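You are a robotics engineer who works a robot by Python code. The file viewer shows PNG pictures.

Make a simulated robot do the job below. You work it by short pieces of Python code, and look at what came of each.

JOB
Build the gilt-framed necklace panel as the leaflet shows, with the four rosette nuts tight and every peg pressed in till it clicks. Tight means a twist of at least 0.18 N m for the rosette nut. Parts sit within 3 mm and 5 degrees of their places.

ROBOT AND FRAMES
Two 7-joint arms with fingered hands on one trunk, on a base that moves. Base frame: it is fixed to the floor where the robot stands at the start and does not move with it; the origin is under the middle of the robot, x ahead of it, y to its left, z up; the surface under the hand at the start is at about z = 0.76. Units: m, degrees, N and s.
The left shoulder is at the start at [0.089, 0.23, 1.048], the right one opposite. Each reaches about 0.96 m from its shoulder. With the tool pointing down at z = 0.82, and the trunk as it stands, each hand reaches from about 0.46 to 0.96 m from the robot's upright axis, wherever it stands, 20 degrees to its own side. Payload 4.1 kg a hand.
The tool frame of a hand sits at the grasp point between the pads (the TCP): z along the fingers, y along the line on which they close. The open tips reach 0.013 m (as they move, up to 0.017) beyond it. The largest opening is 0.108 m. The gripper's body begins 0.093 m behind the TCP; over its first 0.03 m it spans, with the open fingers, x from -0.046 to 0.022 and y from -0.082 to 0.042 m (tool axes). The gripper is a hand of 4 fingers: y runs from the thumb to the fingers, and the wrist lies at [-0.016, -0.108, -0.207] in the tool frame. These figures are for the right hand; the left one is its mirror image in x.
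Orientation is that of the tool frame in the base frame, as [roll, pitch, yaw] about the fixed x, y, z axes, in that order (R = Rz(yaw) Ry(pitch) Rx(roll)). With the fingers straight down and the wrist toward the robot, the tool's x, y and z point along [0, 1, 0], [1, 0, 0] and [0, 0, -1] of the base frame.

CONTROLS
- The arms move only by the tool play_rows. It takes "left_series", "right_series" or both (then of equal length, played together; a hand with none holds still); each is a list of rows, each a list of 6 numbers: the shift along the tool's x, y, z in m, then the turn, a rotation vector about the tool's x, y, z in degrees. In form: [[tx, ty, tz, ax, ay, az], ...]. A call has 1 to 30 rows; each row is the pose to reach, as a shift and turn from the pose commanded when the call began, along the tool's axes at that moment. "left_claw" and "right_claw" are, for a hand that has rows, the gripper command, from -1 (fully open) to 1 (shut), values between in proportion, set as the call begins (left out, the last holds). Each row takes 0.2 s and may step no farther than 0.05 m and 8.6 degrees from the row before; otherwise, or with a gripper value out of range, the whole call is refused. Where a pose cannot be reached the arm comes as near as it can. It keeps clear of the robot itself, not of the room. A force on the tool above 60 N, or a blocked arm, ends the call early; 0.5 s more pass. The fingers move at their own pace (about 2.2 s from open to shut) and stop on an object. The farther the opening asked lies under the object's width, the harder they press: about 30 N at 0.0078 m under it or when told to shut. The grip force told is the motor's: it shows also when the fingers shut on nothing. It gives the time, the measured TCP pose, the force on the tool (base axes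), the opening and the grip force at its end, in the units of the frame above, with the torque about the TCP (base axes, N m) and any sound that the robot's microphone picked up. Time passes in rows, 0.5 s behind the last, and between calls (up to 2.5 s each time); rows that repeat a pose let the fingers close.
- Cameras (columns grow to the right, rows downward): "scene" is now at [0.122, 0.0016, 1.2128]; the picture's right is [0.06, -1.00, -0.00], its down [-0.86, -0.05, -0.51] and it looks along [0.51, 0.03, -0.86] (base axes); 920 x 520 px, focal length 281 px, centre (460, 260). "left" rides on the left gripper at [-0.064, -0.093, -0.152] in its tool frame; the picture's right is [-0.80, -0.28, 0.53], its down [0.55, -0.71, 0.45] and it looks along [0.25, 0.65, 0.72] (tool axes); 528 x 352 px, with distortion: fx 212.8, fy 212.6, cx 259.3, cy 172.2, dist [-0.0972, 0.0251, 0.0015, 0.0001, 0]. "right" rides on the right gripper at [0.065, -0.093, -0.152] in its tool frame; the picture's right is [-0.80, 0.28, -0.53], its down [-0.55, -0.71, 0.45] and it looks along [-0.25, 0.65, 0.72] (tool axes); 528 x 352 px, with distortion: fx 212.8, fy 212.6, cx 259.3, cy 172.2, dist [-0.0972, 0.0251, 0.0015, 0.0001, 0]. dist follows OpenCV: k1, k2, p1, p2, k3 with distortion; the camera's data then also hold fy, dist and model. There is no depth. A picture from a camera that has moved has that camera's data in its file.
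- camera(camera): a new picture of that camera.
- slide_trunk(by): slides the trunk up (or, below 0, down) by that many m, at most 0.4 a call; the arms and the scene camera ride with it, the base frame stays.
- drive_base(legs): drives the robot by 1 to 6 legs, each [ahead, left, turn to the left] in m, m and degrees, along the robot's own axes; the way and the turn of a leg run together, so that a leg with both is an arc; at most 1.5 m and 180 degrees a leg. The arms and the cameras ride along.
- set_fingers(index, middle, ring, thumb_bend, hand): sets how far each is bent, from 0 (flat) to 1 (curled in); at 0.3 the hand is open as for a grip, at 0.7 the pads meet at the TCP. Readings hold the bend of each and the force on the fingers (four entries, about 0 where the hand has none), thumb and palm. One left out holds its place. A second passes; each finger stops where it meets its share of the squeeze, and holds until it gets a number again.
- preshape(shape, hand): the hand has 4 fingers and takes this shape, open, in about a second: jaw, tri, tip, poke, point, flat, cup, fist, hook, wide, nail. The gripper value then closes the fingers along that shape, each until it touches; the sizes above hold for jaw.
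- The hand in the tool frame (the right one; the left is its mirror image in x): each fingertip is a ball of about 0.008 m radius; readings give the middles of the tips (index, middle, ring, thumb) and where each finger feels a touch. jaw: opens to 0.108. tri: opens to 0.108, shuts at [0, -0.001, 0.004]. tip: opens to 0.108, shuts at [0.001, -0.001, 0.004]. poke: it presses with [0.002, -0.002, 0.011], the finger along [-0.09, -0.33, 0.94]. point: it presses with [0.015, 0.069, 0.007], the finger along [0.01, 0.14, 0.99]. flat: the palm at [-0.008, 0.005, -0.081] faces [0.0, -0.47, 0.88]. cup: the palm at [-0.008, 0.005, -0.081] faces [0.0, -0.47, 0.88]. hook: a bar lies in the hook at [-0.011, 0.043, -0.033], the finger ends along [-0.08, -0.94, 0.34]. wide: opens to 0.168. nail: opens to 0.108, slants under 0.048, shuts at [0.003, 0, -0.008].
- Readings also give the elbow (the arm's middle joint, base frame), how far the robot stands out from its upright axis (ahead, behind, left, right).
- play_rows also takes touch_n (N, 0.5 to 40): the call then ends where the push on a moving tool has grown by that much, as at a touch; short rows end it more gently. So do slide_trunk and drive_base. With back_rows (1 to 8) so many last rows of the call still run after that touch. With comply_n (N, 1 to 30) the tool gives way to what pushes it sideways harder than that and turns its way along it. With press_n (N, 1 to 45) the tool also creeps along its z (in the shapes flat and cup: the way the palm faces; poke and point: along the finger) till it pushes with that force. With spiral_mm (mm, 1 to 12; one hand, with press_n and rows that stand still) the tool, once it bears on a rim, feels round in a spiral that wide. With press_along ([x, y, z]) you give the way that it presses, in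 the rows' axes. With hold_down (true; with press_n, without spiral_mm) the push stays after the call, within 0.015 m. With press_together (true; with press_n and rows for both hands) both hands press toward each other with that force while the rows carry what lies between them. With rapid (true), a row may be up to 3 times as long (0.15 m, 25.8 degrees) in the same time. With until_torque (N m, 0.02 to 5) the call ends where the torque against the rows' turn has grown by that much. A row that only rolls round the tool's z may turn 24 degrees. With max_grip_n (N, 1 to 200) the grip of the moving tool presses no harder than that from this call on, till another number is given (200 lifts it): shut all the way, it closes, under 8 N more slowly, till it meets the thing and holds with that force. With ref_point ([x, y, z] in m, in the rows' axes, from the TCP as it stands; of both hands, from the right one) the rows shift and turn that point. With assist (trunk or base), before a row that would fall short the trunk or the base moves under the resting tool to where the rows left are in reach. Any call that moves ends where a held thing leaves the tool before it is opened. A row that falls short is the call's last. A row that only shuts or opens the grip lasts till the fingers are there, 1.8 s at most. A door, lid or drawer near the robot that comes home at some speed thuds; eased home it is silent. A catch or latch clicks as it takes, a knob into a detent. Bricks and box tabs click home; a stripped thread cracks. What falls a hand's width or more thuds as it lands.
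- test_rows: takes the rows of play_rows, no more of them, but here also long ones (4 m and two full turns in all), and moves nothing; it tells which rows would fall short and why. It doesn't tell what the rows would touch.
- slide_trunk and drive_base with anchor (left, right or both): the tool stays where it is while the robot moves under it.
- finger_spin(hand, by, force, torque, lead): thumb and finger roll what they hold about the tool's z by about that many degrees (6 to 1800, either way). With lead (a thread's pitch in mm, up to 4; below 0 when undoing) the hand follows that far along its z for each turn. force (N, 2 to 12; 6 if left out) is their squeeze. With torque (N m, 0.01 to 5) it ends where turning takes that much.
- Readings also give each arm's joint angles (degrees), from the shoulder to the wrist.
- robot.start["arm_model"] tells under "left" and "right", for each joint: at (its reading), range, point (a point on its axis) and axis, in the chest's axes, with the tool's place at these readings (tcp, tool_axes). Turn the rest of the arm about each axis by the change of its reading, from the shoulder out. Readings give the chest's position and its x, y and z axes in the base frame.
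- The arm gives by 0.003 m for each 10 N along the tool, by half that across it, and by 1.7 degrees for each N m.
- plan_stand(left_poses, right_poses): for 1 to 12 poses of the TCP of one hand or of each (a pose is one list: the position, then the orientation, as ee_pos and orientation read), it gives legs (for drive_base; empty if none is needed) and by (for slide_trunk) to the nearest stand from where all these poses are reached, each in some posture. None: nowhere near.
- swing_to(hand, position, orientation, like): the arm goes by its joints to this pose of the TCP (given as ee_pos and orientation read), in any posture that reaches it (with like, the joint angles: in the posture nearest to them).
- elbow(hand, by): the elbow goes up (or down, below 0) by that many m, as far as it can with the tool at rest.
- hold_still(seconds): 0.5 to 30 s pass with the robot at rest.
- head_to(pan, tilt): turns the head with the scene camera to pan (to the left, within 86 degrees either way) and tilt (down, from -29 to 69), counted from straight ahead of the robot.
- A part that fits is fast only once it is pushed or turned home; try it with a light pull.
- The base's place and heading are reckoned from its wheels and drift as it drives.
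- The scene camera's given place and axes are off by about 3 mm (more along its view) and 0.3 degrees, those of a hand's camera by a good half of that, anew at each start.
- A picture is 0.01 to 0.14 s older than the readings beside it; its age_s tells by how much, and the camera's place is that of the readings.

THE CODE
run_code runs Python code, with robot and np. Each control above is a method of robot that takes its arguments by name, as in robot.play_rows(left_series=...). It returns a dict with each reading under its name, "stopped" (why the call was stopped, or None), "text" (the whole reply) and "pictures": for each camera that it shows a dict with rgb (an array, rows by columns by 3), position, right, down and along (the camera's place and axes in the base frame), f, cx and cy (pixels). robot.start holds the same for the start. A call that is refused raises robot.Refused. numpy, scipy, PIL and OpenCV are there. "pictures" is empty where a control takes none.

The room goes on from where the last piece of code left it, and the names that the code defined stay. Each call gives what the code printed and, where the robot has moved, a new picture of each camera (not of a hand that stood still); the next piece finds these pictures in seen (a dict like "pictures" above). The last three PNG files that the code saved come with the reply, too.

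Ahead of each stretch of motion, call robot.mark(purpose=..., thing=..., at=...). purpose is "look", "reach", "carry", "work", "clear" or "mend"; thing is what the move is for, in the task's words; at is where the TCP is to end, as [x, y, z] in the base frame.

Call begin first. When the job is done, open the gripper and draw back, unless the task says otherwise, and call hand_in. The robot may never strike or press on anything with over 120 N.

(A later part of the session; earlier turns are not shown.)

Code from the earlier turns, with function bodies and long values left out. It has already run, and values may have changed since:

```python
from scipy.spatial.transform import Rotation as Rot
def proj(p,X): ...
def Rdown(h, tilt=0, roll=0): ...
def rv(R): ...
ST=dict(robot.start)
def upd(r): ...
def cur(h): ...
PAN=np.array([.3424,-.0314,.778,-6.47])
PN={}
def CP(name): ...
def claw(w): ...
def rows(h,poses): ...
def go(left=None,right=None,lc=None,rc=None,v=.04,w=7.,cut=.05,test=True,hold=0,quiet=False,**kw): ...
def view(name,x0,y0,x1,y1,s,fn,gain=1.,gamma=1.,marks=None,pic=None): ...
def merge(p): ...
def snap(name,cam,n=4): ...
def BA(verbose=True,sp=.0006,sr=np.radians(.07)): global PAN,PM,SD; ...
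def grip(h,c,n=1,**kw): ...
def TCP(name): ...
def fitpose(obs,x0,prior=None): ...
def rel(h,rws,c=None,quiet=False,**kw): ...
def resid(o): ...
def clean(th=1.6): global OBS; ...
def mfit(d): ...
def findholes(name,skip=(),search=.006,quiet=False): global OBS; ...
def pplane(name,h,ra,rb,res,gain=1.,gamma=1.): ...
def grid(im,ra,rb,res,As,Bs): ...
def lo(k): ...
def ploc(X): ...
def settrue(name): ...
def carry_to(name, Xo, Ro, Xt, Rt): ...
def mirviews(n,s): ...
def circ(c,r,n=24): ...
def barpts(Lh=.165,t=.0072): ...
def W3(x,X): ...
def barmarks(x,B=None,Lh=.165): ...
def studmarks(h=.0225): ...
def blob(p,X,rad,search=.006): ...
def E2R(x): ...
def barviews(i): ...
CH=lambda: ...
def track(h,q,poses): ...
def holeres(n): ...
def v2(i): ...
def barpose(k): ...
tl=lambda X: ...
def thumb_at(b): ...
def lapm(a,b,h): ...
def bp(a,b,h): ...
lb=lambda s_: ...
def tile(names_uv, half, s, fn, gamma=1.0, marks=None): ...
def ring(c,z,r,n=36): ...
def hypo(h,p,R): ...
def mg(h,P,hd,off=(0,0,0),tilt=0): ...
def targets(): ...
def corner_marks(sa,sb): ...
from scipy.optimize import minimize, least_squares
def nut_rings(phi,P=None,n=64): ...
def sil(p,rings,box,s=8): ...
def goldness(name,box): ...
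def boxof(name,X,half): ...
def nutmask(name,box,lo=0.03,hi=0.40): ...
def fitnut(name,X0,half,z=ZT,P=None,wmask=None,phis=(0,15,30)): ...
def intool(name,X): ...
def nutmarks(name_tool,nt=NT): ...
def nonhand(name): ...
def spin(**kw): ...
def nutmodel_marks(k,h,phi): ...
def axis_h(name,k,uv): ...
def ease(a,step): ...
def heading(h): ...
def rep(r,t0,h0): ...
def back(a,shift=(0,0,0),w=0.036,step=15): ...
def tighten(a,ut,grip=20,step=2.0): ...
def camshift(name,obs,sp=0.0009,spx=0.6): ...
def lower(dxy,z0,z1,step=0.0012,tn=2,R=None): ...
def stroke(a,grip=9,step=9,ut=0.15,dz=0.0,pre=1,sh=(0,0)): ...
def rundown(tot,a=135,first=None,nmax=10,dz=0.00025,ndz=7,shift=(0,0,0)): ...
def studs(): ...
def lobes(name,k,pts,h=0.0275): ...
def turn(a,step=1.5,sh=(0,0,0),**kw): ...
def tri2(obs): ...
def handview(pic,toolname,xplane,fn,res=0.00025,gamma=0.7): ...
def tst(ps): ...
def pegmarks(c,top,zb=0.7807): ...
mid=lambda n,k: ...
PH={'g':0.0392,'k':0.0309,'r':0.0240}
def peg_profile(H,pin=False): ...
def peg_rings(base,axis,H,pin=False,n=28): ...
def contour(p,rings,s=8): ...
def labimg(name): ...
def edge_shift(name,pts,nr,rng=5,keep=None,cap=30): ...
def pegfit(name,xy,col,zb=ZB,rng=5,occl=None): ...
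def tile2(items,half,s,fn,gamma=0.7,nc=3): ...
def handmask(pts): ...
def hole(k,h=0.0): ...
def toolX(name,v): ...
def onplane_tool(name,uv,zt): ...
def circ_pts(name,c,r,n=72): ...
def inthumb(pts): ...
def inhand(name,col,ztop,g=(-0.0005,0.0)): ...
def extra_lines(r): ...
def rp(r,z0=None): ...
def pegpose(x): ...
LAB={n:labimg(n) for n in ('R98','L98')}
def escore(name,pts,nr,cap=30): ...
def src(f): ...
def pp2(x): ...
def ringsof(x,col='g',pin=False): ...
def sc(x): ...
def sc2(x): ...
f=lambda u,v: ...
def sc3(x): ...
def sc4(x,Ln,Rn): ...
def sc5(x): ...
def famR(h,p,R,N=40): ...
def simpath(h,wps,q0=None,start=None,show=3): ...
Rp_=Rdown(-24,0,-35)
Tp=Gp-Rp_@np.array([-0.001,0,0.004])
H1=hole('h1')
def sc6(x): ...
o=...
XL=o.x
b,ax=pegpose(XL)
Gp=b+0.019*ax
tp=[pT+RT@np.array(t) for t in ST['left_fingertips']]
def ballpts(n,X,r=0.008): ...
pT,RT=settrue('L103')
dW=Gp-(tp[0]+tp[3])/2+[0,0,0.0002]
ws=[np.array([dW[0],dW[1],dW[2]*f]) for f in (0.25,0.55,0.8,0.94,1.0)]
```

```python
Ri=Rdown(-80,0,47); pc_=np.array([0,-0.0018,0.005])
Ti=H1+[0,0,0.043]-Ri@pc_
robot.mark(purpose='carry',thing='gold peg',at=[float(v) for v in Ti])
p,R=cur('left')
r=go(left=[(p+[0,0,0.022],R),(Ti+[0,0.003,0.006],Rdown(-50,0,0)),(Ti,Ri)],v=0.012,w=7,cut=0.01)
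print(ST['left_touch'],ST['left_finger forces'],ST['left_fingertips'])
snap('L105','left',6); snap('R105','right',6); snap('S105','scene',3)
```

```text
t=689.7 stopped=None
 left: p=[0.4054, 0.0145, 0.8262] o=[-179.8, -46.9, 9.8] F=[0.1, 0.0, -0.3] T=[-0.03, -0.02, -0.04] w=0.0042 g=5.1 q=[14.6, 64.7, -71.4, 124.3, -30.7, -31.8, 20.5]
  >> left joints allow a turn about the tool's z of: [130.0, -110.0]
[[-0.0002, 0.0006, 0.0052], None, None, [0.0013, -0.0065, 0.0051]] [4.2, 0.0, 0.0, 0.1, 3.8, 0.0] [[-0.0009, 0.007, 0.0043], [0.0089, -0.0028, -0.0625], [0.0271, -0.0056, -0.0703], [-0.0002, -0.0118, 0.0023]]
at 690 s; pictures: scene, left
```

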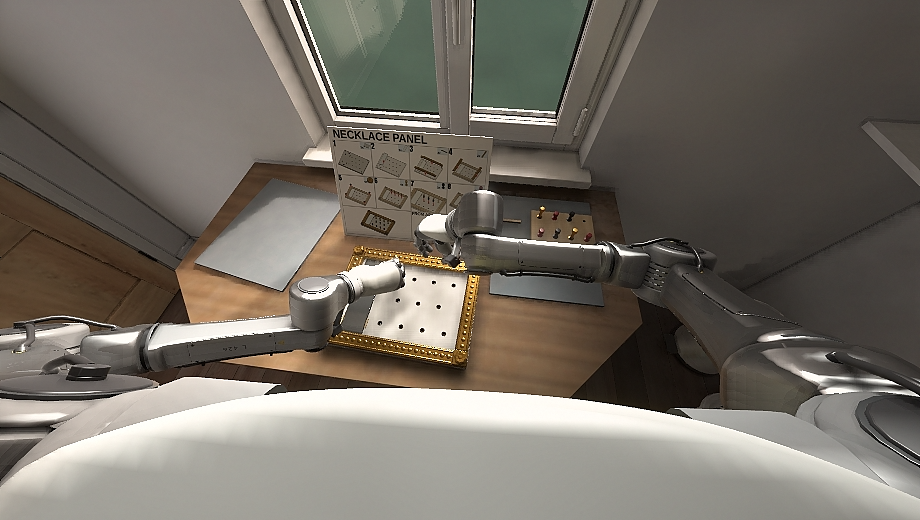

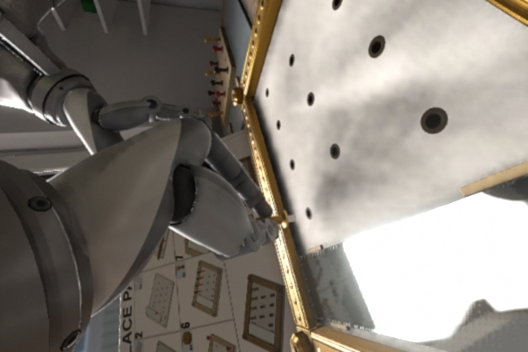

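```python
findholes('R105'); findholes('L105'); BA(False); holeres('R105'); holeres('L105'); print(PAN, np.round(PN['R105'],4),np.round(PN['L105'],4))
H1=hole('h1')
for n in ('R105','L105','L104'): LAB[n]=labimg(n)
def pp(x,H0=None):
    ax=np.array([np.tan(np.radians(x[3])),np.tan(np.radians(x[4])),1]); ax/=np.linalg.norm(ax)
    return (H1 if H0 is None else H0)+np.array(x[:3])/1000,ax
x0=np.array([0,0,24,0,0.])
def showpeg(ns,x,col='g',H0=None,half=26,s=11,fn='a.png',g=0.8):
    b,ax=pp(x,H0); Hh=H1 if H0 is None else H0
    tile2([(n,tuple(np.ravel(proj(CP(n),b+0.002*ax))),[(contour(CP(n),peg_rings(b,ax,PH[col],True))[0],(0,255,0)),(proj(CP(n),Hh+0.0045*np.c_[np.cos(np.linspace(0,6.28,30)),np.sin(np.linspace(0,6.28,30)),np.zeros(30)]),(255,0,0))]) for n in ns],half,s,fn,gamma=g)
showpeg(['L105','R105'],x0,half=32,s=9)
```

```text
R105 ['n1', 'h2', 'n2', 'h3', 'n3', 'h4', 'm1', 'm2', 'm3']
L105 ['h1', 'n1', 'h2', 'n2', 'h3', 'h4', 'm1', 'm2', 'm3']
R105 9 [-0.01 -0.  ]
L105 9 [ 0. -0.]
[ 0.3389 -0.0243  0.7803 -6.3791] [-0.0003  0.0003  0.0002  0.0001  0.0004 -0.0002] [ 0.0011 -0.0012  0.0001 -0.0006  0.0008  0.0013]
at 690 s; pictures: a.png
```

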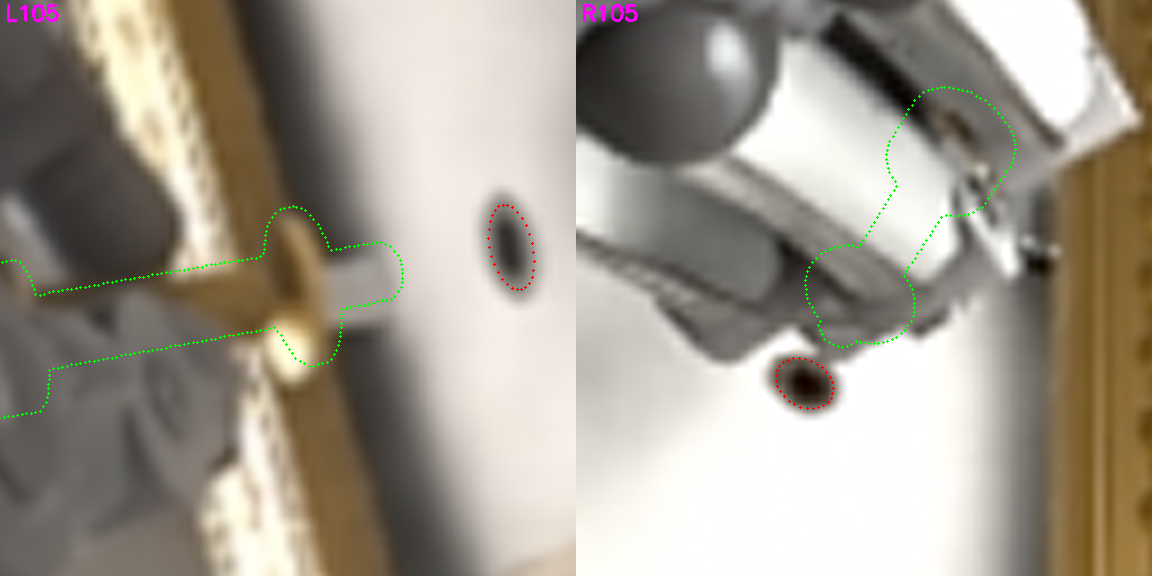

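```python
findholes('R104',skip=('h1',)); findholes('L104',skip=('h1',)); BA(False); H1=hole('h1'); LAB['R104']=labimg('R104')
def vis_L(pts,b,ax,p):
    cu=np.ravel(proj(p,b)); hu=np.ravel(proj(p,b+0.039*ax)); d=(hu-cu)/np.linalg.norm(hu-cu); nn=np.array([d[1],-d[0]])
    if nn[1]>0: nn=-nn
    return (((pts-cu)@d)<3)|((((pts-cu)@nn)>0.5)&(((pts-cu)@d)<32))
def sc7(x):
    b,ax=pegpose(x); rg=peg_rings(b,ax,PH['g'],True); s=0
    pts,nr=contour(CP('R104'),rg); s+=escore('R104',pts,nr).mean()
    pts,nr=contour(CP('L104'),rg); k=vis_L(pts,b,ax,CP('L104')); s+=escore('L104',pts[k],nr[k]).mean()
    return -s
res=[]
for d_ in ([-2,0,1,0,0],[-1,0,2,2,-3],[-2,1,3,3,-3]):
    x1=XL+d_
    o=minimize(sc7,x1,method='Nelder-Mead',options=dict(initial_simplex=x1+np.vstack([np.zeros(5),np.diag([.7,.7,.7,2,2])]),maxfev=350)); res.append(o)
    b,ax=pegpose(o.x); p4,R4=TCP('L104'); print(np.round(o.x,1),round(o.fun,3),'tool base',np.round(R4.T@(b-p4)*1000,1),'ax',np.round(R4.T@ax,3), 'neck at',np.round(R4.T@(b+0.0185*ax-p4)*1000,1))
o=min(res,key=lambda o:o.fun); b,ax=pegpose(o.x); bT,aT=R4.T@(b-p4),R4.T@ax
p5,R5=TCP('L105'); b5,a5=p5+R5@bT,R5@aT
print('now base',np.round((b5-H1)*1000,1),'ax',np.round(a5,3))
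tile2([(n,tuple(np.ravel(proj(CP(n),bb+0.01*aa))),[(contour(CP(n),peg_rings(bb,aa,PH['g'],True))[0],(0,255,0))]) for n,bb,aa in (('L104',b,ax),('R104',b,ax),('L105',b5,a5))],28,10,'a.png',gamma=0.75,nc=2)
```

```text
R104 ['n1', 'h2', 'n2', 'h3', 'n3', 'h4', 'm1', 'm2', 'm3']
L104 ['h2', 'n2', 'h3', 'n3', 'h4', 'n4', 'm1', 'm2', 'm3']
[-14.3  -1.7   7.7  81.   60.9] -1.305 tool base [-12.4  -3.6  16.7] ax [ 0.716  0.089 -0.693] neck at [ 0.9 -1.9  3.9]
[-14.8  -1.3   8.8  85.3  59. ] -1.277 tool base [-12.8  -4.1  15.7] ax [ 0.763  0.122 -0.635] neck at [ 1.3 -1.9  3.9]
[-14.2  -1.8   7.2  80.8  61.1] -1.305 tool base [-12.1  -3.4  17.1] ax [ 0.714  0.085 -0.695] neck at [ 1.1 -1.8  4.2]
now base [-0.6  1.3 25.8] ax [ 0.001 -0.091  0.996]
at 690 s; pictures: a.png
```

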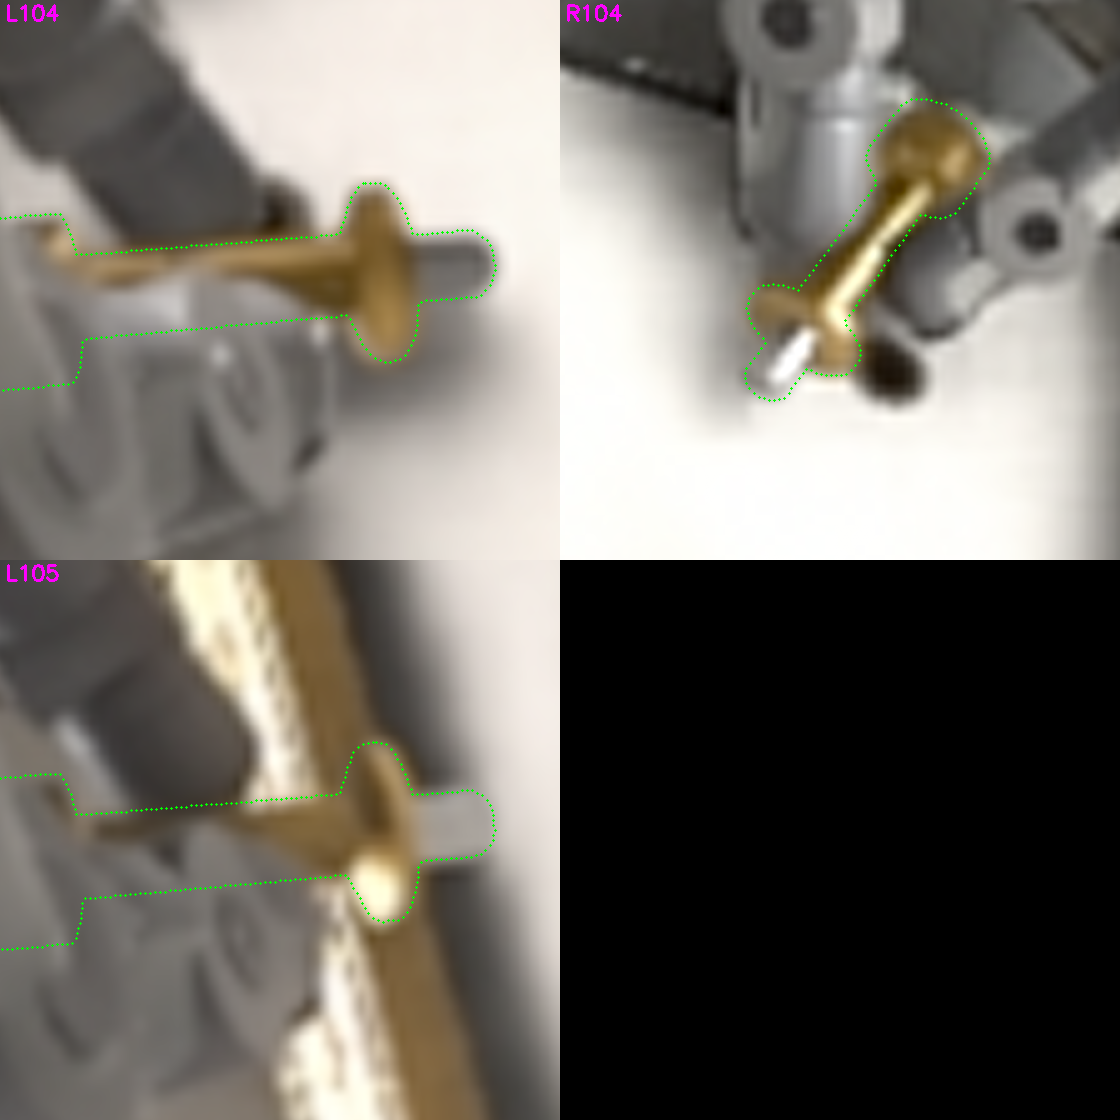

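```python
def align_to(R,aT):
    a=R@aT; v=np.cross(a,[0,0,1]); s=np.linalg.norm(v)
    return Rot.from_rotvec(v/s*np.arcsin(s)).as_matrix()@R
p5,R5=settrue('L105')
Rv=align_to(R5,aT)
def Tfor(hc): return H1+[0,0,hc]-Rv@bT    # collar underside hc above the panel
robot.mark(purpose='carry',thing='gold peg',at=[float(v) for v in Tfor(0.003)])
Rm_=Rot.from_rotvec(0.6*rv(Rv@R5.T)).as_matrix()@R5
ps_=[(H1+[0,0.0004,0.021]-Rm_@bT,Rm_),(Tfor(0.016),Rv),(Tfor(0.013),Rv),(Tfor(0.012),Rv)]
r=rel('left',rows('left',ps_))
snap('L106','left',6); snap('R106','right',6)
findholes('L106',skip=('h1',)); findholes('R106',skip=('h1',)); BA(False); H1=hole('h1')
p6,R6=TCP('L106'); b6,a6=p6+R6@bT,R6@aT
print('base',np.round((b6-H1)*1000,1),'ax',np.round(a6,3),'tip',np.round((b6-0.0098*a6-H1)*1000,1))
showpeg(['L106','R106'],np.r_[(b6-H1)*1000,np.degrees(a6[:2])],half=22,s=13)
```

```text
t=691.0 stopped=None
 left: p=[0.4073, 0.0142, 0.8121] o=[173.0, -45.8, 15.0] F=[0.2, -0.3, -0.9] T=[-0.01, -0.01, 0.01] w=0.0042 g=5.7 q=[8.1, 62.3, -63.9, 119.3, -36.2, -22.7, 25.5]
  >> left joints allow a turn about the tool's z of: [210.0, -70.0]
  tips [[-0.0009, 0.007, 0.0043], [0.0089, -0.0028, -0.0625], [0.0271, -0.0056, -0.0703], [-0.0002, -0.0118, 0.0023]] [4.2, 0.0, 0.0, 0.1, 3.9, 0.0]
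L106 ['n1', 'h2', 'n2', 'h3', 'h4', 'm1', 'm2', 'm3']
R106 ['n1', 'h2', 'n2', 'h3', 'n3', 'h4', 'm1', 'm2', 'm3']
base [ 0.3 -0.3 11.6] ax [ 0.    -0.002  1.   ] tip [ 0.3 -0.3  1.8]
at 691 s; pictures: scene, left, a.png
```

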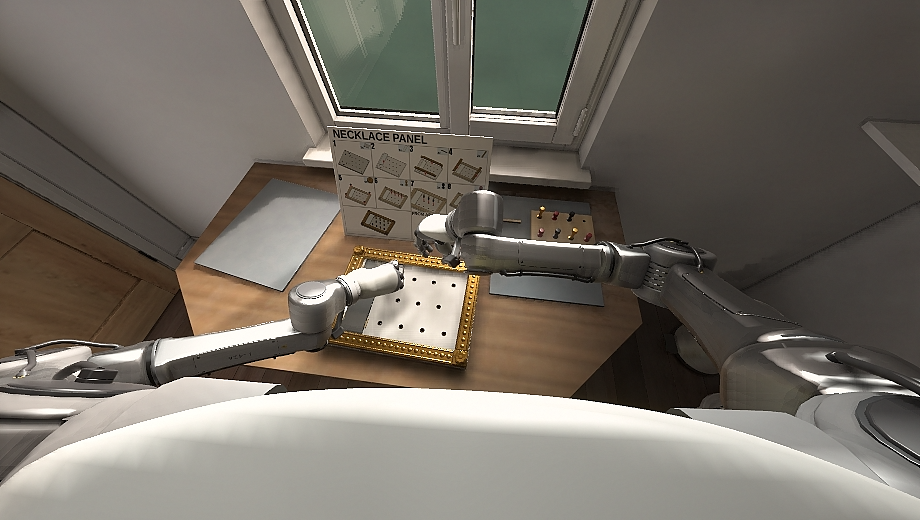

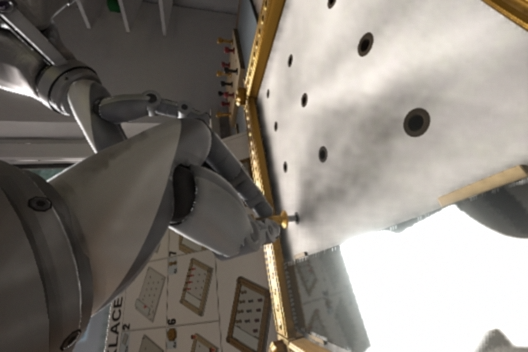

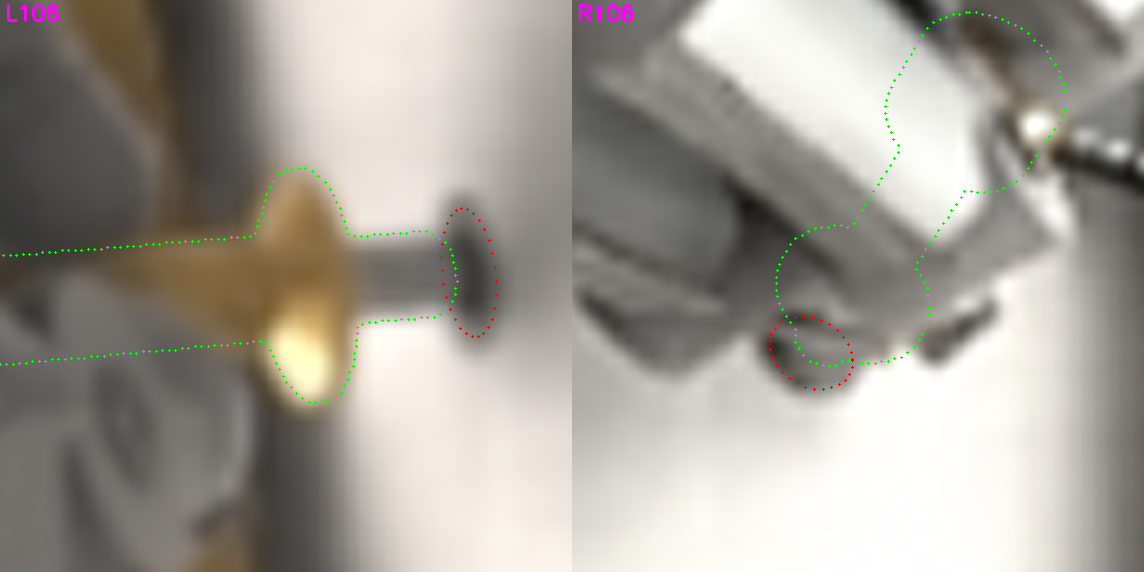

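```python
p6,R6=settrue('L106')
def wrows(R,ws): return [np.r_[R.T@np.array(w,float),0,0,0] for w in ws]
robot.mark(purpose='work',thing='gold peg into its hole',at=[float(v) for v in p6-[0,0,0.0116]])
r=rel('left',wrows(R6,[[-0.0002,0.0001,-0.0015*i] for i in range(1,9)]),touch_n=3)
print(r['stopped'],ST['left_touch'])
def lookL(k):
    global H1
    nl,nr_='L%d'%k,'R%d'%k
    snap(nl,'left',6); snap(nr_,'right',4)
    findholes(nl,skip=('h1',),quiet=True); findholes(nr_,skip=('h1',),quiet=True); BA(False); H1=hole('h1')
    p6,R6=TCP(nl); b6,a6=p6+R6@bT,R6@aT
    print('base',np.round((b6-H1)*1000,1),'ax',np.round(a6,3),'tip',np.round((b6-0.0098*a6-H1)*1000,1))
    showpeg([nl,nr_],np.r_[(b6-H1)*1000,np.degrees(a6[:2])],half=22,s=13)
lookL(107)
```

```text
t=692.7 stopped=stopped in row 6 (left hand): the force on the tool changed by as much as was asked; the commanded pose now lies on the row's line, as far along as the tool got
 left: p=[0.4074, 0.0127, 0.8078] o=[173.0, -45.8, 15.2] F=[-0.5, -0.4, 0.1] T=[0.0, -0.01, 0.0] w=0.006 g=8.8 q=[7.6, 61.6, -63.5, 118.5, -36.6, -22.3, 25.4]
  >> left joints allow a turn about the tool's z of: [210.0, -70.0]
  >> stopped in row 6 (left hand): the force on the tool changed by as much as was asked; the commanded pose now lies on the row's line, as far along as the tool got
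  tips [[-0.0018, 0.0069, 0.004], [0.0082, -0.0036, -0.0627], [0.0267, -0.0047, -0.0702], [-0.0009, -0.0119, 0.0017]] [6.9, 0.1, 0.0, 0.1, 6.4, 0.0]
stopped in row 6 (left hand): the force on the tool changed by as much as was asked; the commanded pose now lies on the row's line, as far along as the tool got [[-0.0011, 0.002, 0.0031], None, None, [0.0, -0.0052, 0.0036]]
base [ 0.2 -0.9  6.8] ax [-0.    -0.002  1.   ] tip [ 0.2 -0.9 -3. ]
at 693 s; pictures: scene, left, a.png
```

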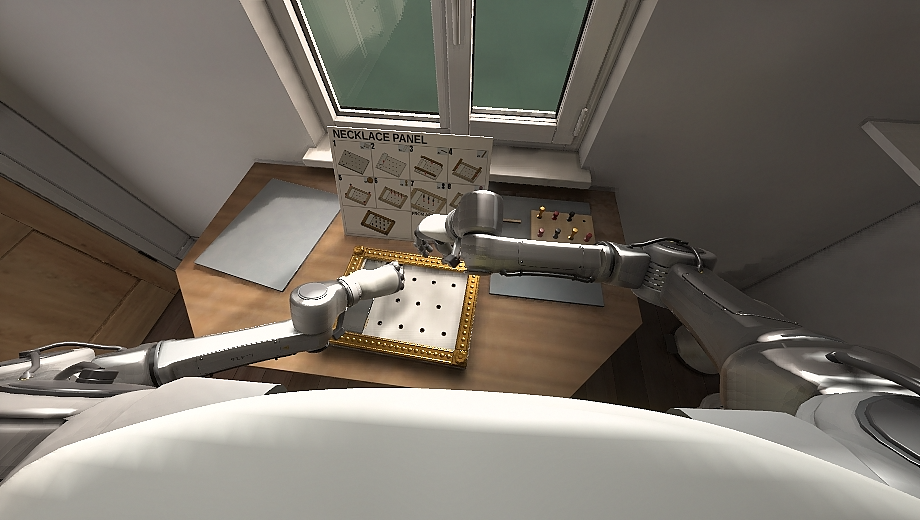

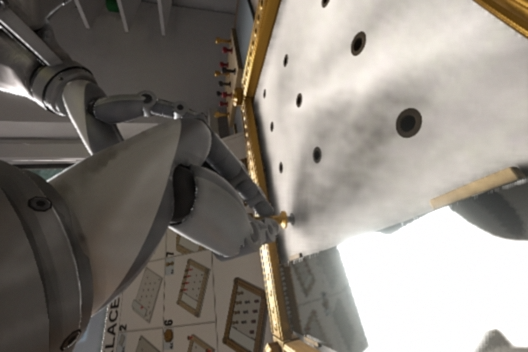

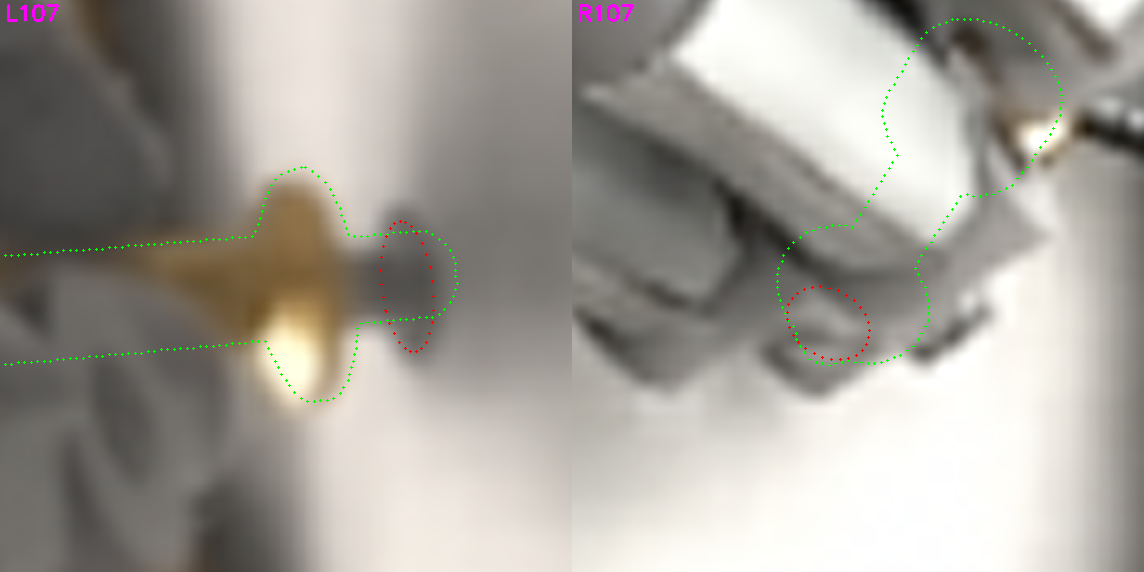

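```python
r=rel('left',[[0]*6]*3,c=1.0,max_grip_n=24)
print(ST['left_touch'],ST['left_mean force'])
lookL(108)
```

```text
t=693.8 stopped=None
 left: p=[0.4055, 0.0136, 0.8079] o=[173.0, -45.7, 15.1] F=[0.0, -1.0, 1.0] T=[0.01, 0.04, 0.03] w=0.005 g=10.0 q=[7.5, 61.7, -63.4, 118.5, -36.7, -22.1, 25.4]
  >> left joints allow a turn about the tool's z of: [210.0, -70.0]
  tips [[-0.0018, 0.0054, 0.0038], [0.0082, -0.0036, -0.0627], [0.0267, -0.0047, -0.0702], [-0.0009, -0.0119, 0.0017]] [9.2, 0.0, 0.0, 0.0, 8.8, 0.0]
[[-0.001, 0.0023, 0.0046], None, None, [0.0002, -0.007, 0.0041]] [0.15, -0.26, 0.29]
base [-0.2  0.   7. ] ax [ 0.001 -0.002  1.   ] tip [-0.2  0.  -2.8]
at 694 s; pictures: scene, a.png
```

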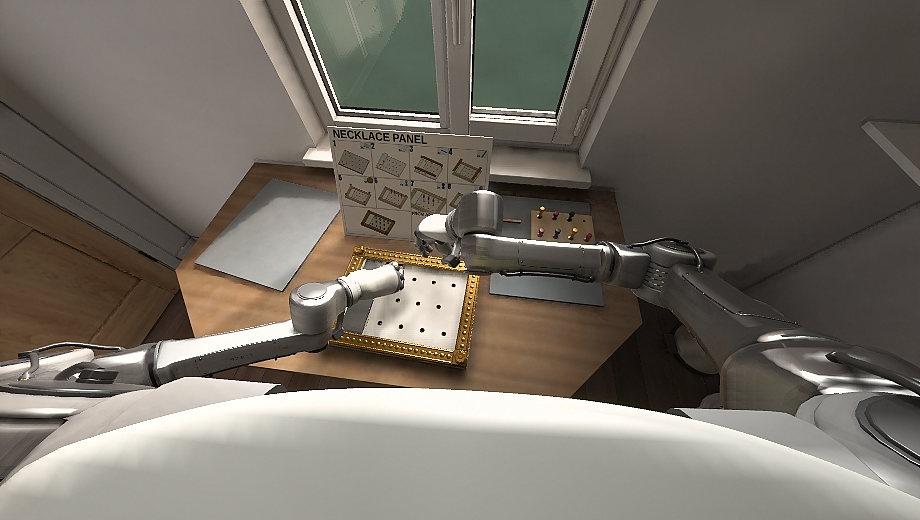

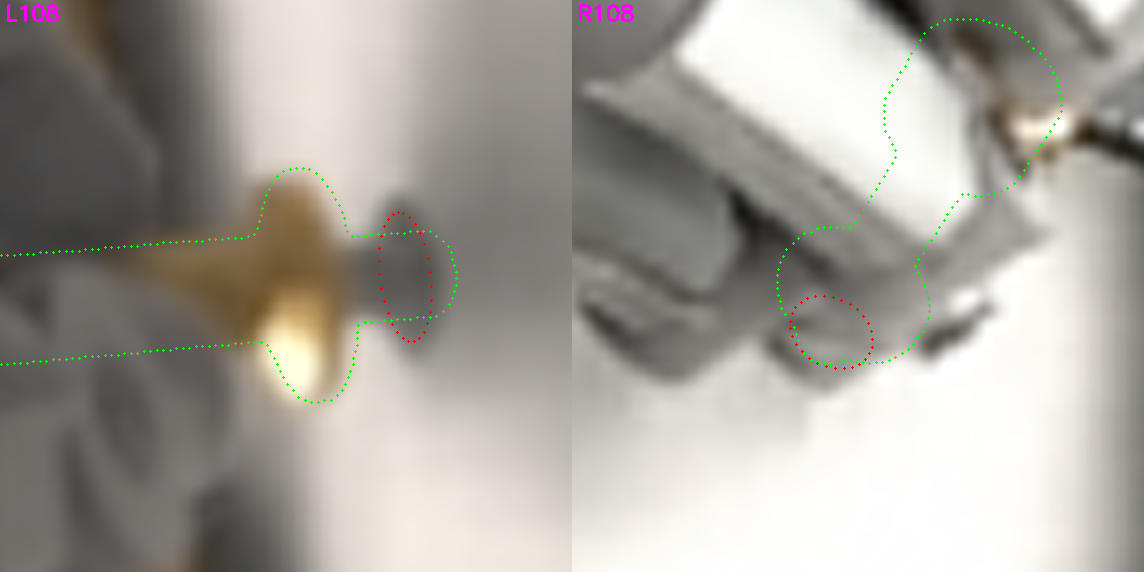

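```python
p6,R6=settrue('L108')
r=rel('left',wrows(R6,[[0,0,-0.001*i] for i in (1,2,3,4,4,4,4)]),touch_n=7)
print(ST['left_touch'],ST['left_mean force']); extra_lines(r)
lookL(109)
```

```text
t=696.1 stopped=stopped in row 7 (left hand): the held thing left the tool; the commanded pose is now the measured one
 left: p=[0.4045, 0.0153, 0.8049] o=[173.0, -45.7, 15.1] F=[-3.0, 0.2, 2.2] T=[-0.02, -0.02, 0.01] w=0.0 g=21.3 q=[6.9, 61.4, -63.1, 118.2, -37.1, -21.9, 25.4]
  >> left joints allow a turn about the tool's z of: [210.0, -70.0]
  >> stopped in row 7 (left hand): the held thing left the tool; the commanded pose is now the measured one
  tips [[-0.0023, 0.0024, 0.0034], [0.0089, -0.0044, -0.0545], [0.0263, -0.0088, -0.063], [-0.0017, -0.006, 0.0021]] [0.0, 0.0, 0.0, 0.0, 0.0, 0.0]
[[-0.001, 0.0023, 0.0046], None, None, [0.0002, -0.007, 0.0041]] [-2.84, -0.07, 2.94]
base [-2.5  0.5  3.9] ax [ 0.003 -0.002  1.   ] tip [-2.5  0.5 -5.9]
at 696 s; pictures: scene, left, a.png
```

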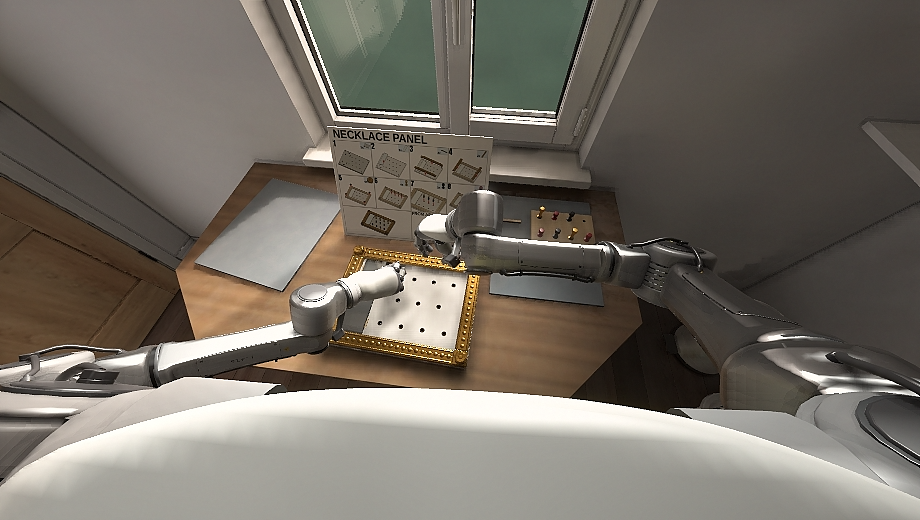

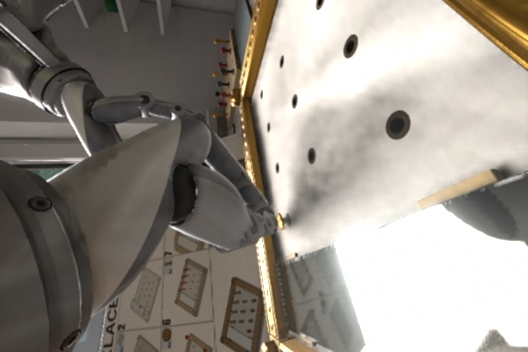

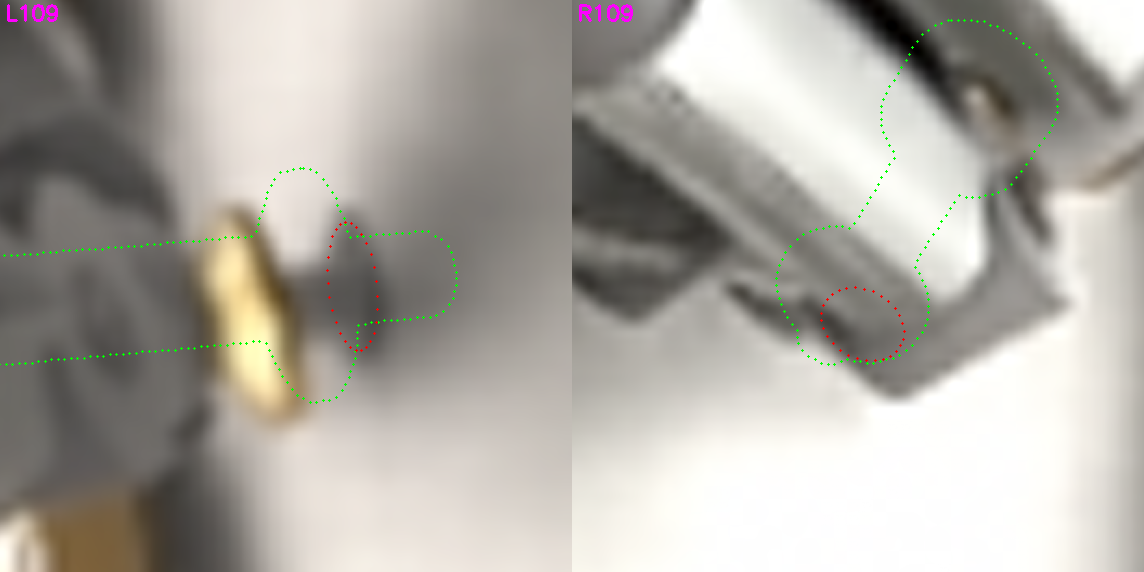

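```python
LAB['L109']=labimg('L109'); LAB['L108']=labimg('L108')
def collar_rings(b,ax):
    rg=peg_rings(b,ax,PH['g'],True); return rg[3:6]
def scc(x,n):
    # tip fixed on hole axis at depth x[0]; tilts x[1],x[2]
    ax=np.array([np.tan(np.radians(x[1])),np.tan(np.radians(x[2])),1]); ax/=np.linalg.norm(ax)
    b=H1+[0,0,-0.001]+ax*(x[0]/1000)
    pts,nr=contour(CP(n),collar_rings(b,ax))
    return -escore(n,pts,nr).mean()
for n in ('L108','L109'):
  res=[]
  for t1,t2 in ((0,0),(15,5),(25,10),(30,0),(10,15)):
    x1=np.array([8.,t1,t2]); o=minimize(scc,x1,args=(n,),method='Nelder-Mead',options=dict(initial_simplex=x1+np.vstack([np.zeros(3),np.diag([.7,3,3])]),maxfev=150)); print(n,np.round(o.x,1),round(o.fun,3)); res.append(o)
o=min(res,key=lambda o:o.fun); x=o.x
ax=np.array([np.tan(np.radians(x[1])),np.tan(np.radians(x[2])),1]); ax/=np.linalg.norm(ax); b=H1+[0,0,-0.001]+ax*(x[0]/1000)
showpeg(['L109','R109'],np.r_[(b-H1)*1000,x[1],x[2]],half=34,s=8)
snap('S109','scene',6); view('S109',350,235,430,300,12,'b.png',gamma=0.8,marks={'h1':H1,'top':b+0.039*ax})
view('R109',120,60,300,220,5,'c.png',gamma=0.8,marks={'top':b+0.039*ax})
```

```text
L108 [8.6 2.2 1.1] -0.55
L108 [8.6 2.2 0.7] -0.55
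L108 [  8.7  36.  -18.7] -0.536
L108 [  8.6  41.2 -16.3] -0.554
L108 [8.6 2.3 1.8] -0.549
L109 [ 7.2 20.9  1.8] -0.763
L109 [ 7.3 21.3  2.5] -0.766
L109 [ 7.4 28.   6.8] -0.753
L109 [ 7.4 21.9  3.7] -0.765
L109 [ 7.3 24.   3.8] -0.763
at 696 s; pictures: a.png, b.png, c.png
```

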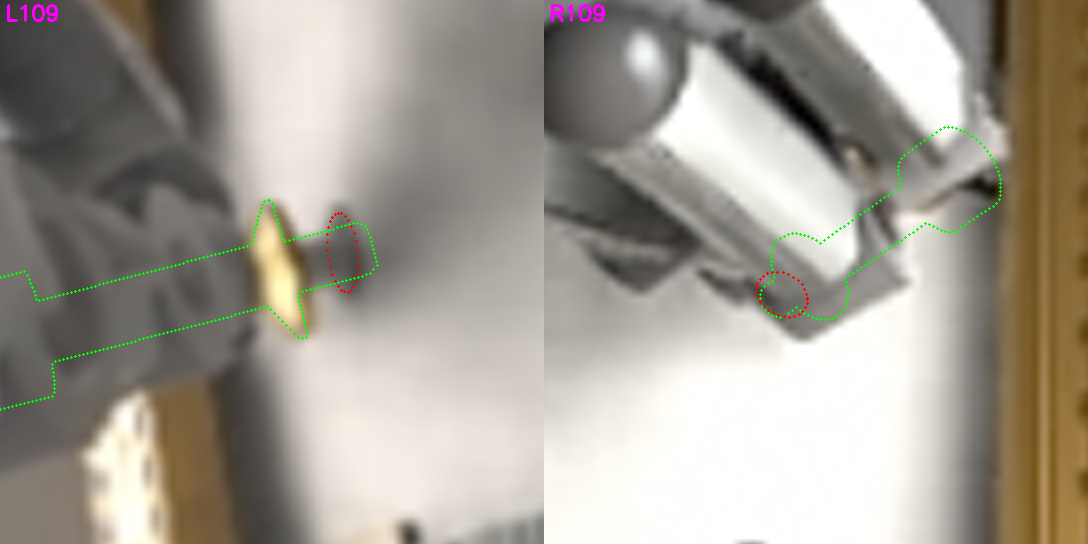

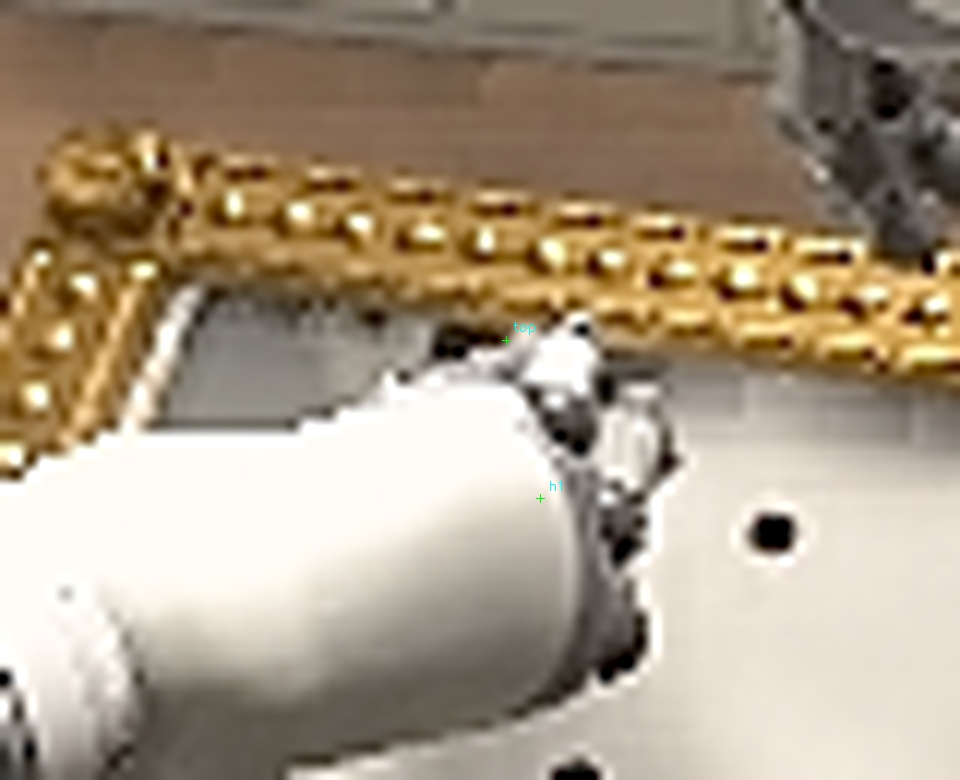

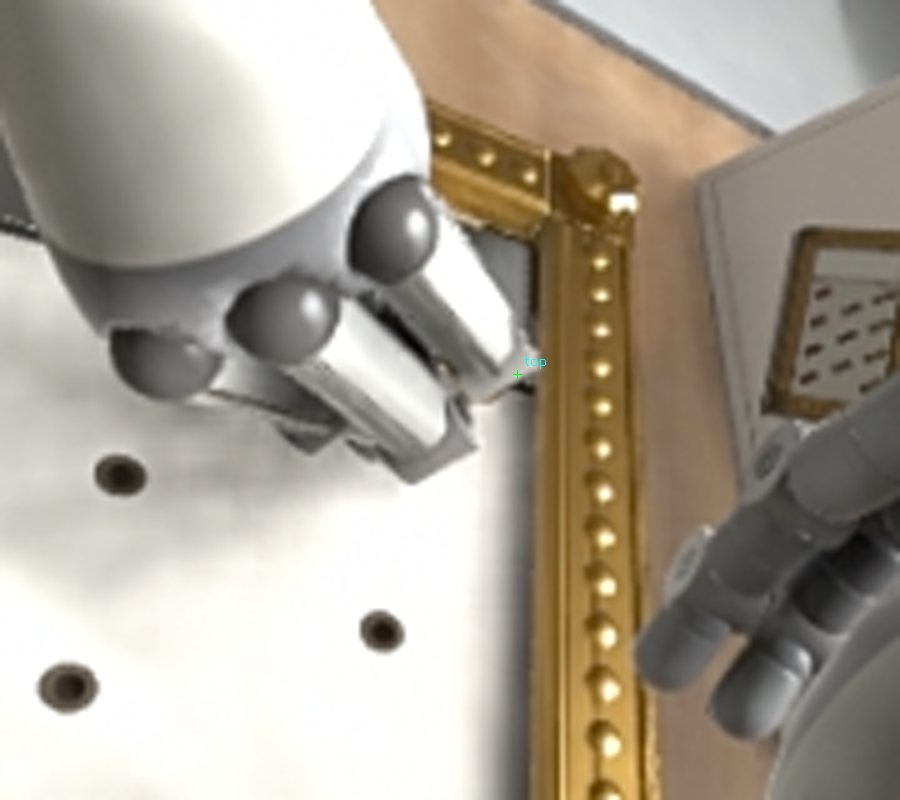

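```python
p6,R6=cur('left')
robot.mark(purpose='mend',thing='gold peg leaning in its hole',at=[float(v) for v in p6+[-0.022,0,0.012]])
r=rel('left',wrows(R6,[[-0.001,0,0.0005],[-0.002,0,0.001],[-0.0035,0,0.002],[-0.006,0,0.0035],[-0.012,0,0.007],[-0.022,0,0.012]]))
snap('L110','left',6); snap('R110','right',4)
tile2([('L110',(283,205),[]),('R110',(205,140),[])],40,7,'a.png',gamma=0.8)
```

```text
t=697.9 stopped=None
 left: p=[0.3829, 0.0136, 0.8171] o=[172.8, -45.7, 15.2] F=[1.1, 0.8, -0.5] T=[0.0, 0.04, 0.01] w=0.0 g=23.6 q=[4.5, 63.2, -63.0, 122.2, -38.2, -23.8, 25.0]
  >> left joints allow a turn about the tool's z of: [210.0, -70.0]
  tips [[-0.0023, 0.0024, 0.0034], [0.0092, -0.0038, -0.0583], [0.0269, -0.0069, -0.0673], [-0.0018, -0.0092, 0.0033]] [0.0, 0.1, 0.0, 0.1, 0.0, 0.1]
at 699 s; pictures: scene, left, a.png
```

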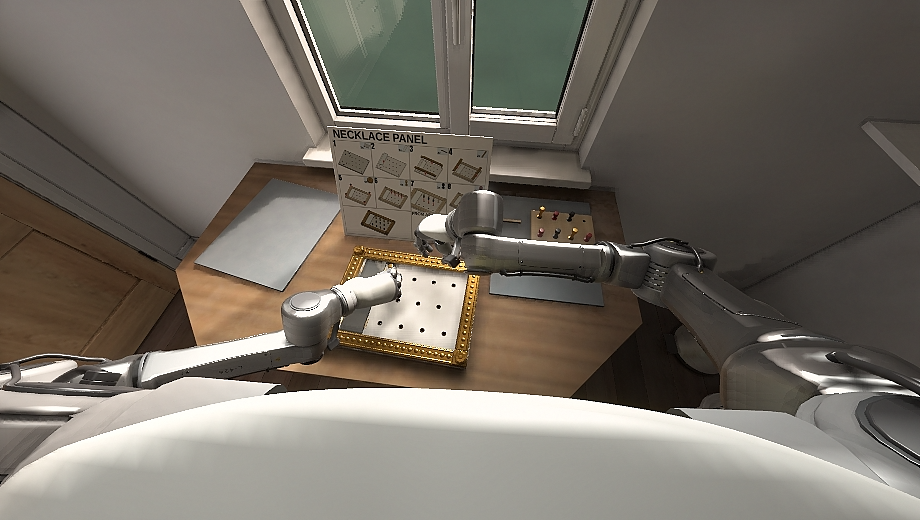

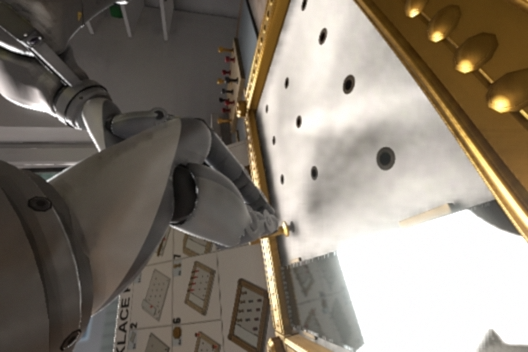

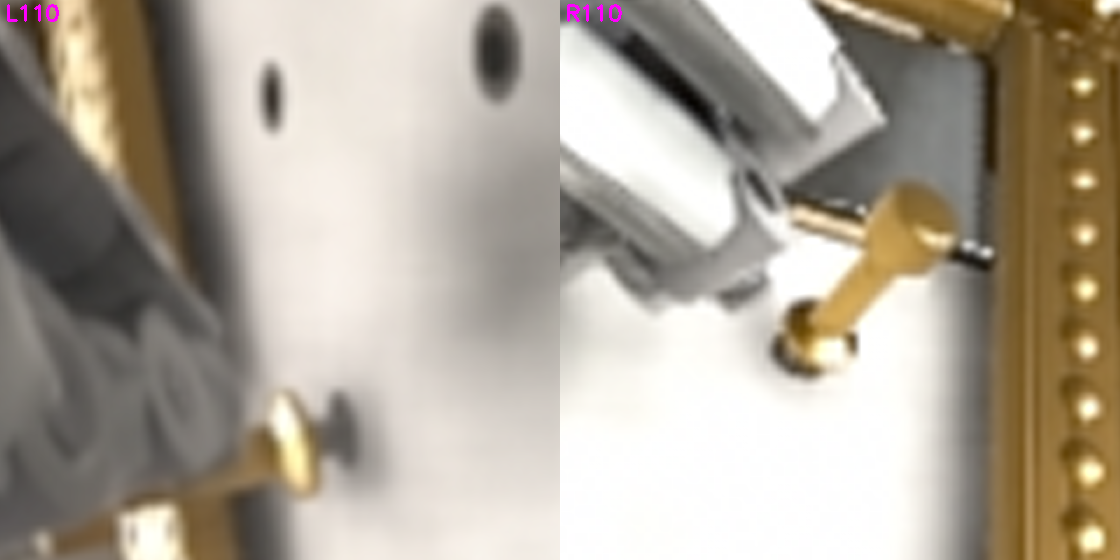

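```python
findholes('L110',skip=('h1',),quiet=True); findholes('R110',skip=('h1',),quiet=True); BA(False); H1=hole('h1'); print(PAN)
for n in ('L110','R110'): LAB[n]=labimg(n)
def scs(x):
    b,ax=pp(x); rg=peg_rings(b,ax,PH['g']); s=0
    pts,nr=contour(CP('R110'),rg); s+=escore('R110',pts,nr).mean()
    pts,nr=contour(CP('L110'),rg); cu=np.ravel(proj(CP('L110'),b)); k=(pts[:,0]>cu[0]-6)|(pts[:,1]>cu[1]+1.5+(cu[0]-pts[:,0])*0.25); k&=pts[:,0]>cu[0]-33
    s+=escore('L110',pts[k],nr[k]).mean()
    return -s
res=[]
for t1,t2 in ((3,3),(8,3),(12,8)):
    x1=np.array([0.5,0.3,6.5,t1,t2]); o=minimize(scs,x1,method='Nelder-Mead',options=dict(initial_simplex=x1+np.vstack([np.zeros(5),np.diag([.7,.7,.7,2,2])]),maxfev=300)); print(np.round(o.x,1),round(o.fun,3)); res.append(o)
o=min(res,key=lambda o:o.fun); XS=o.x
b,ax=pp(XS); print('top',b+0.0392*ax,(b+0.0392*ax-H1)*1000)
showpeg(['L110','R110'],XS,half=32,s=9)
```

```text
[ 0.3389 -0.0242  0.7801 -6.3826]
[2.6 1.5 5.6 7.4 3.2] -1.332
[2.  0.8 5.9 8.3 5.5] -1.356
[2.2 0.9 5.8 7.7 5.1] -1.358
top [0.4172 0.0206 0.8246] [ 7.4064  4.3331 44.522 ]
at 699 s; pictures: a.png
```

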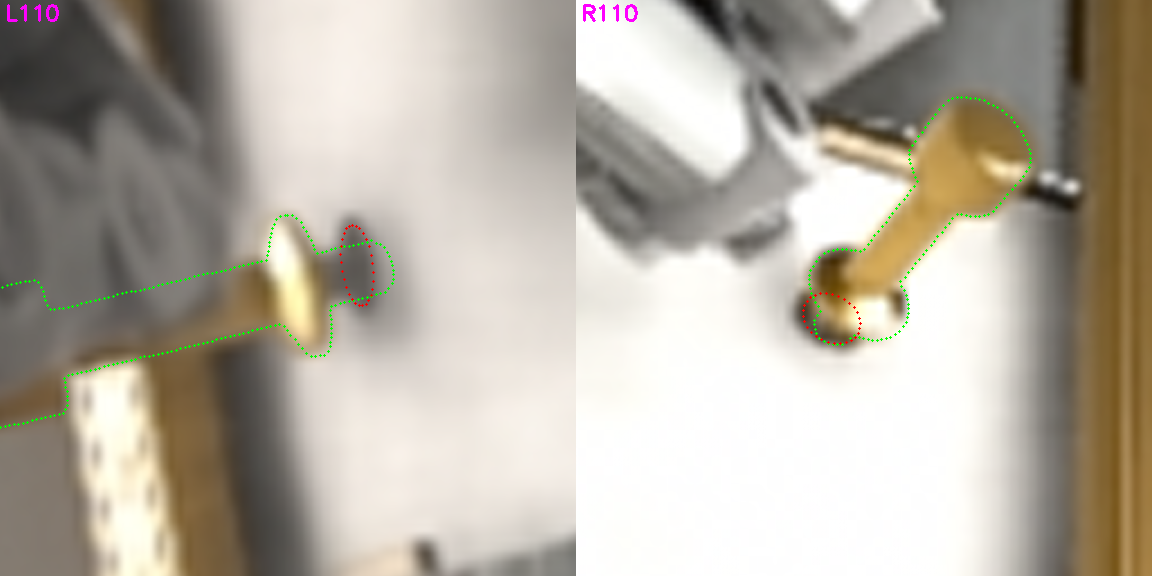

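```python
b,ax=pp(XS); top=b+0.0392*ax
PK=np.array([0.002,-0.002,0.011]); Rk=Rdown(45)
Tk=top+[0,0,0.008]-Rk@PK
robot.mark(purpose='reach',thing='top of the gold peg',at=[float(v) for v in Tk])
upd(robot.preshape(shape='poke',hand='right'))
r=go(left=[((0.380,0.07,0.84),Rdown(-86,0,45)),((0.385,0.17,0.85),Rdown(-95,0,45))],right=[(Tk+[0,-0.04,0.018],50),(Tk,Rk)],lc=claw(0.03),v=0.025)
print(ST['right_fingertips'])
snap('L111','left',6); snap('R111','right',6)
findholes('L111',skip=('h1',)); findholes('R111',skip=('h1',)); BA(False); H1=hole('h1')
showpeg(['L111','R111'],XS,half=40,s=7)
```

```text
t=703.4 stopped=None
 left: p=[0.3847, 0.1699, 0.8503] o=[180.0, -45.0, -5.2] F=[0.3, -0.2, -0.1] T=[0.01, -0.02, 0.01] w=0.0315 g=0.1 q=[-11.7, 78.5, -35.1, 111.4, -32.1, 16.8, 18.1]
 right: p=[0.4208, 0.0219, 0.8437] o=[-179.6, -0.3, 135.0] F=[-0.2, 0.8, -0.5] T=[0.01, 0.03, 0.01] w=0.0001 g=0.0 q=[45.0, 4.8, -74.2, 99.0, 16.4, -74.4, 50.5]
  >> left joints allow a turn about the tool's z of: [170.0, -120.0]
  >> right joints allow a turn about the tool's z of: [50.0, -140.0]
[[0.002, 0.001, 0.004], [-0.0088, -0.0034, -0.0509], [-0.0273, -0.0066, -0.0603], [0.0068, -0.0033, -0.044]]
L111 ['n1', 'h2', 'n2', 'h3', 'n3', 'h4', 'n4', 'm1', 'm2', 'm3']
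R111 ['n1', 'h2', 'm1']
at 703 s; pictures: scene, right, left, a.png
```

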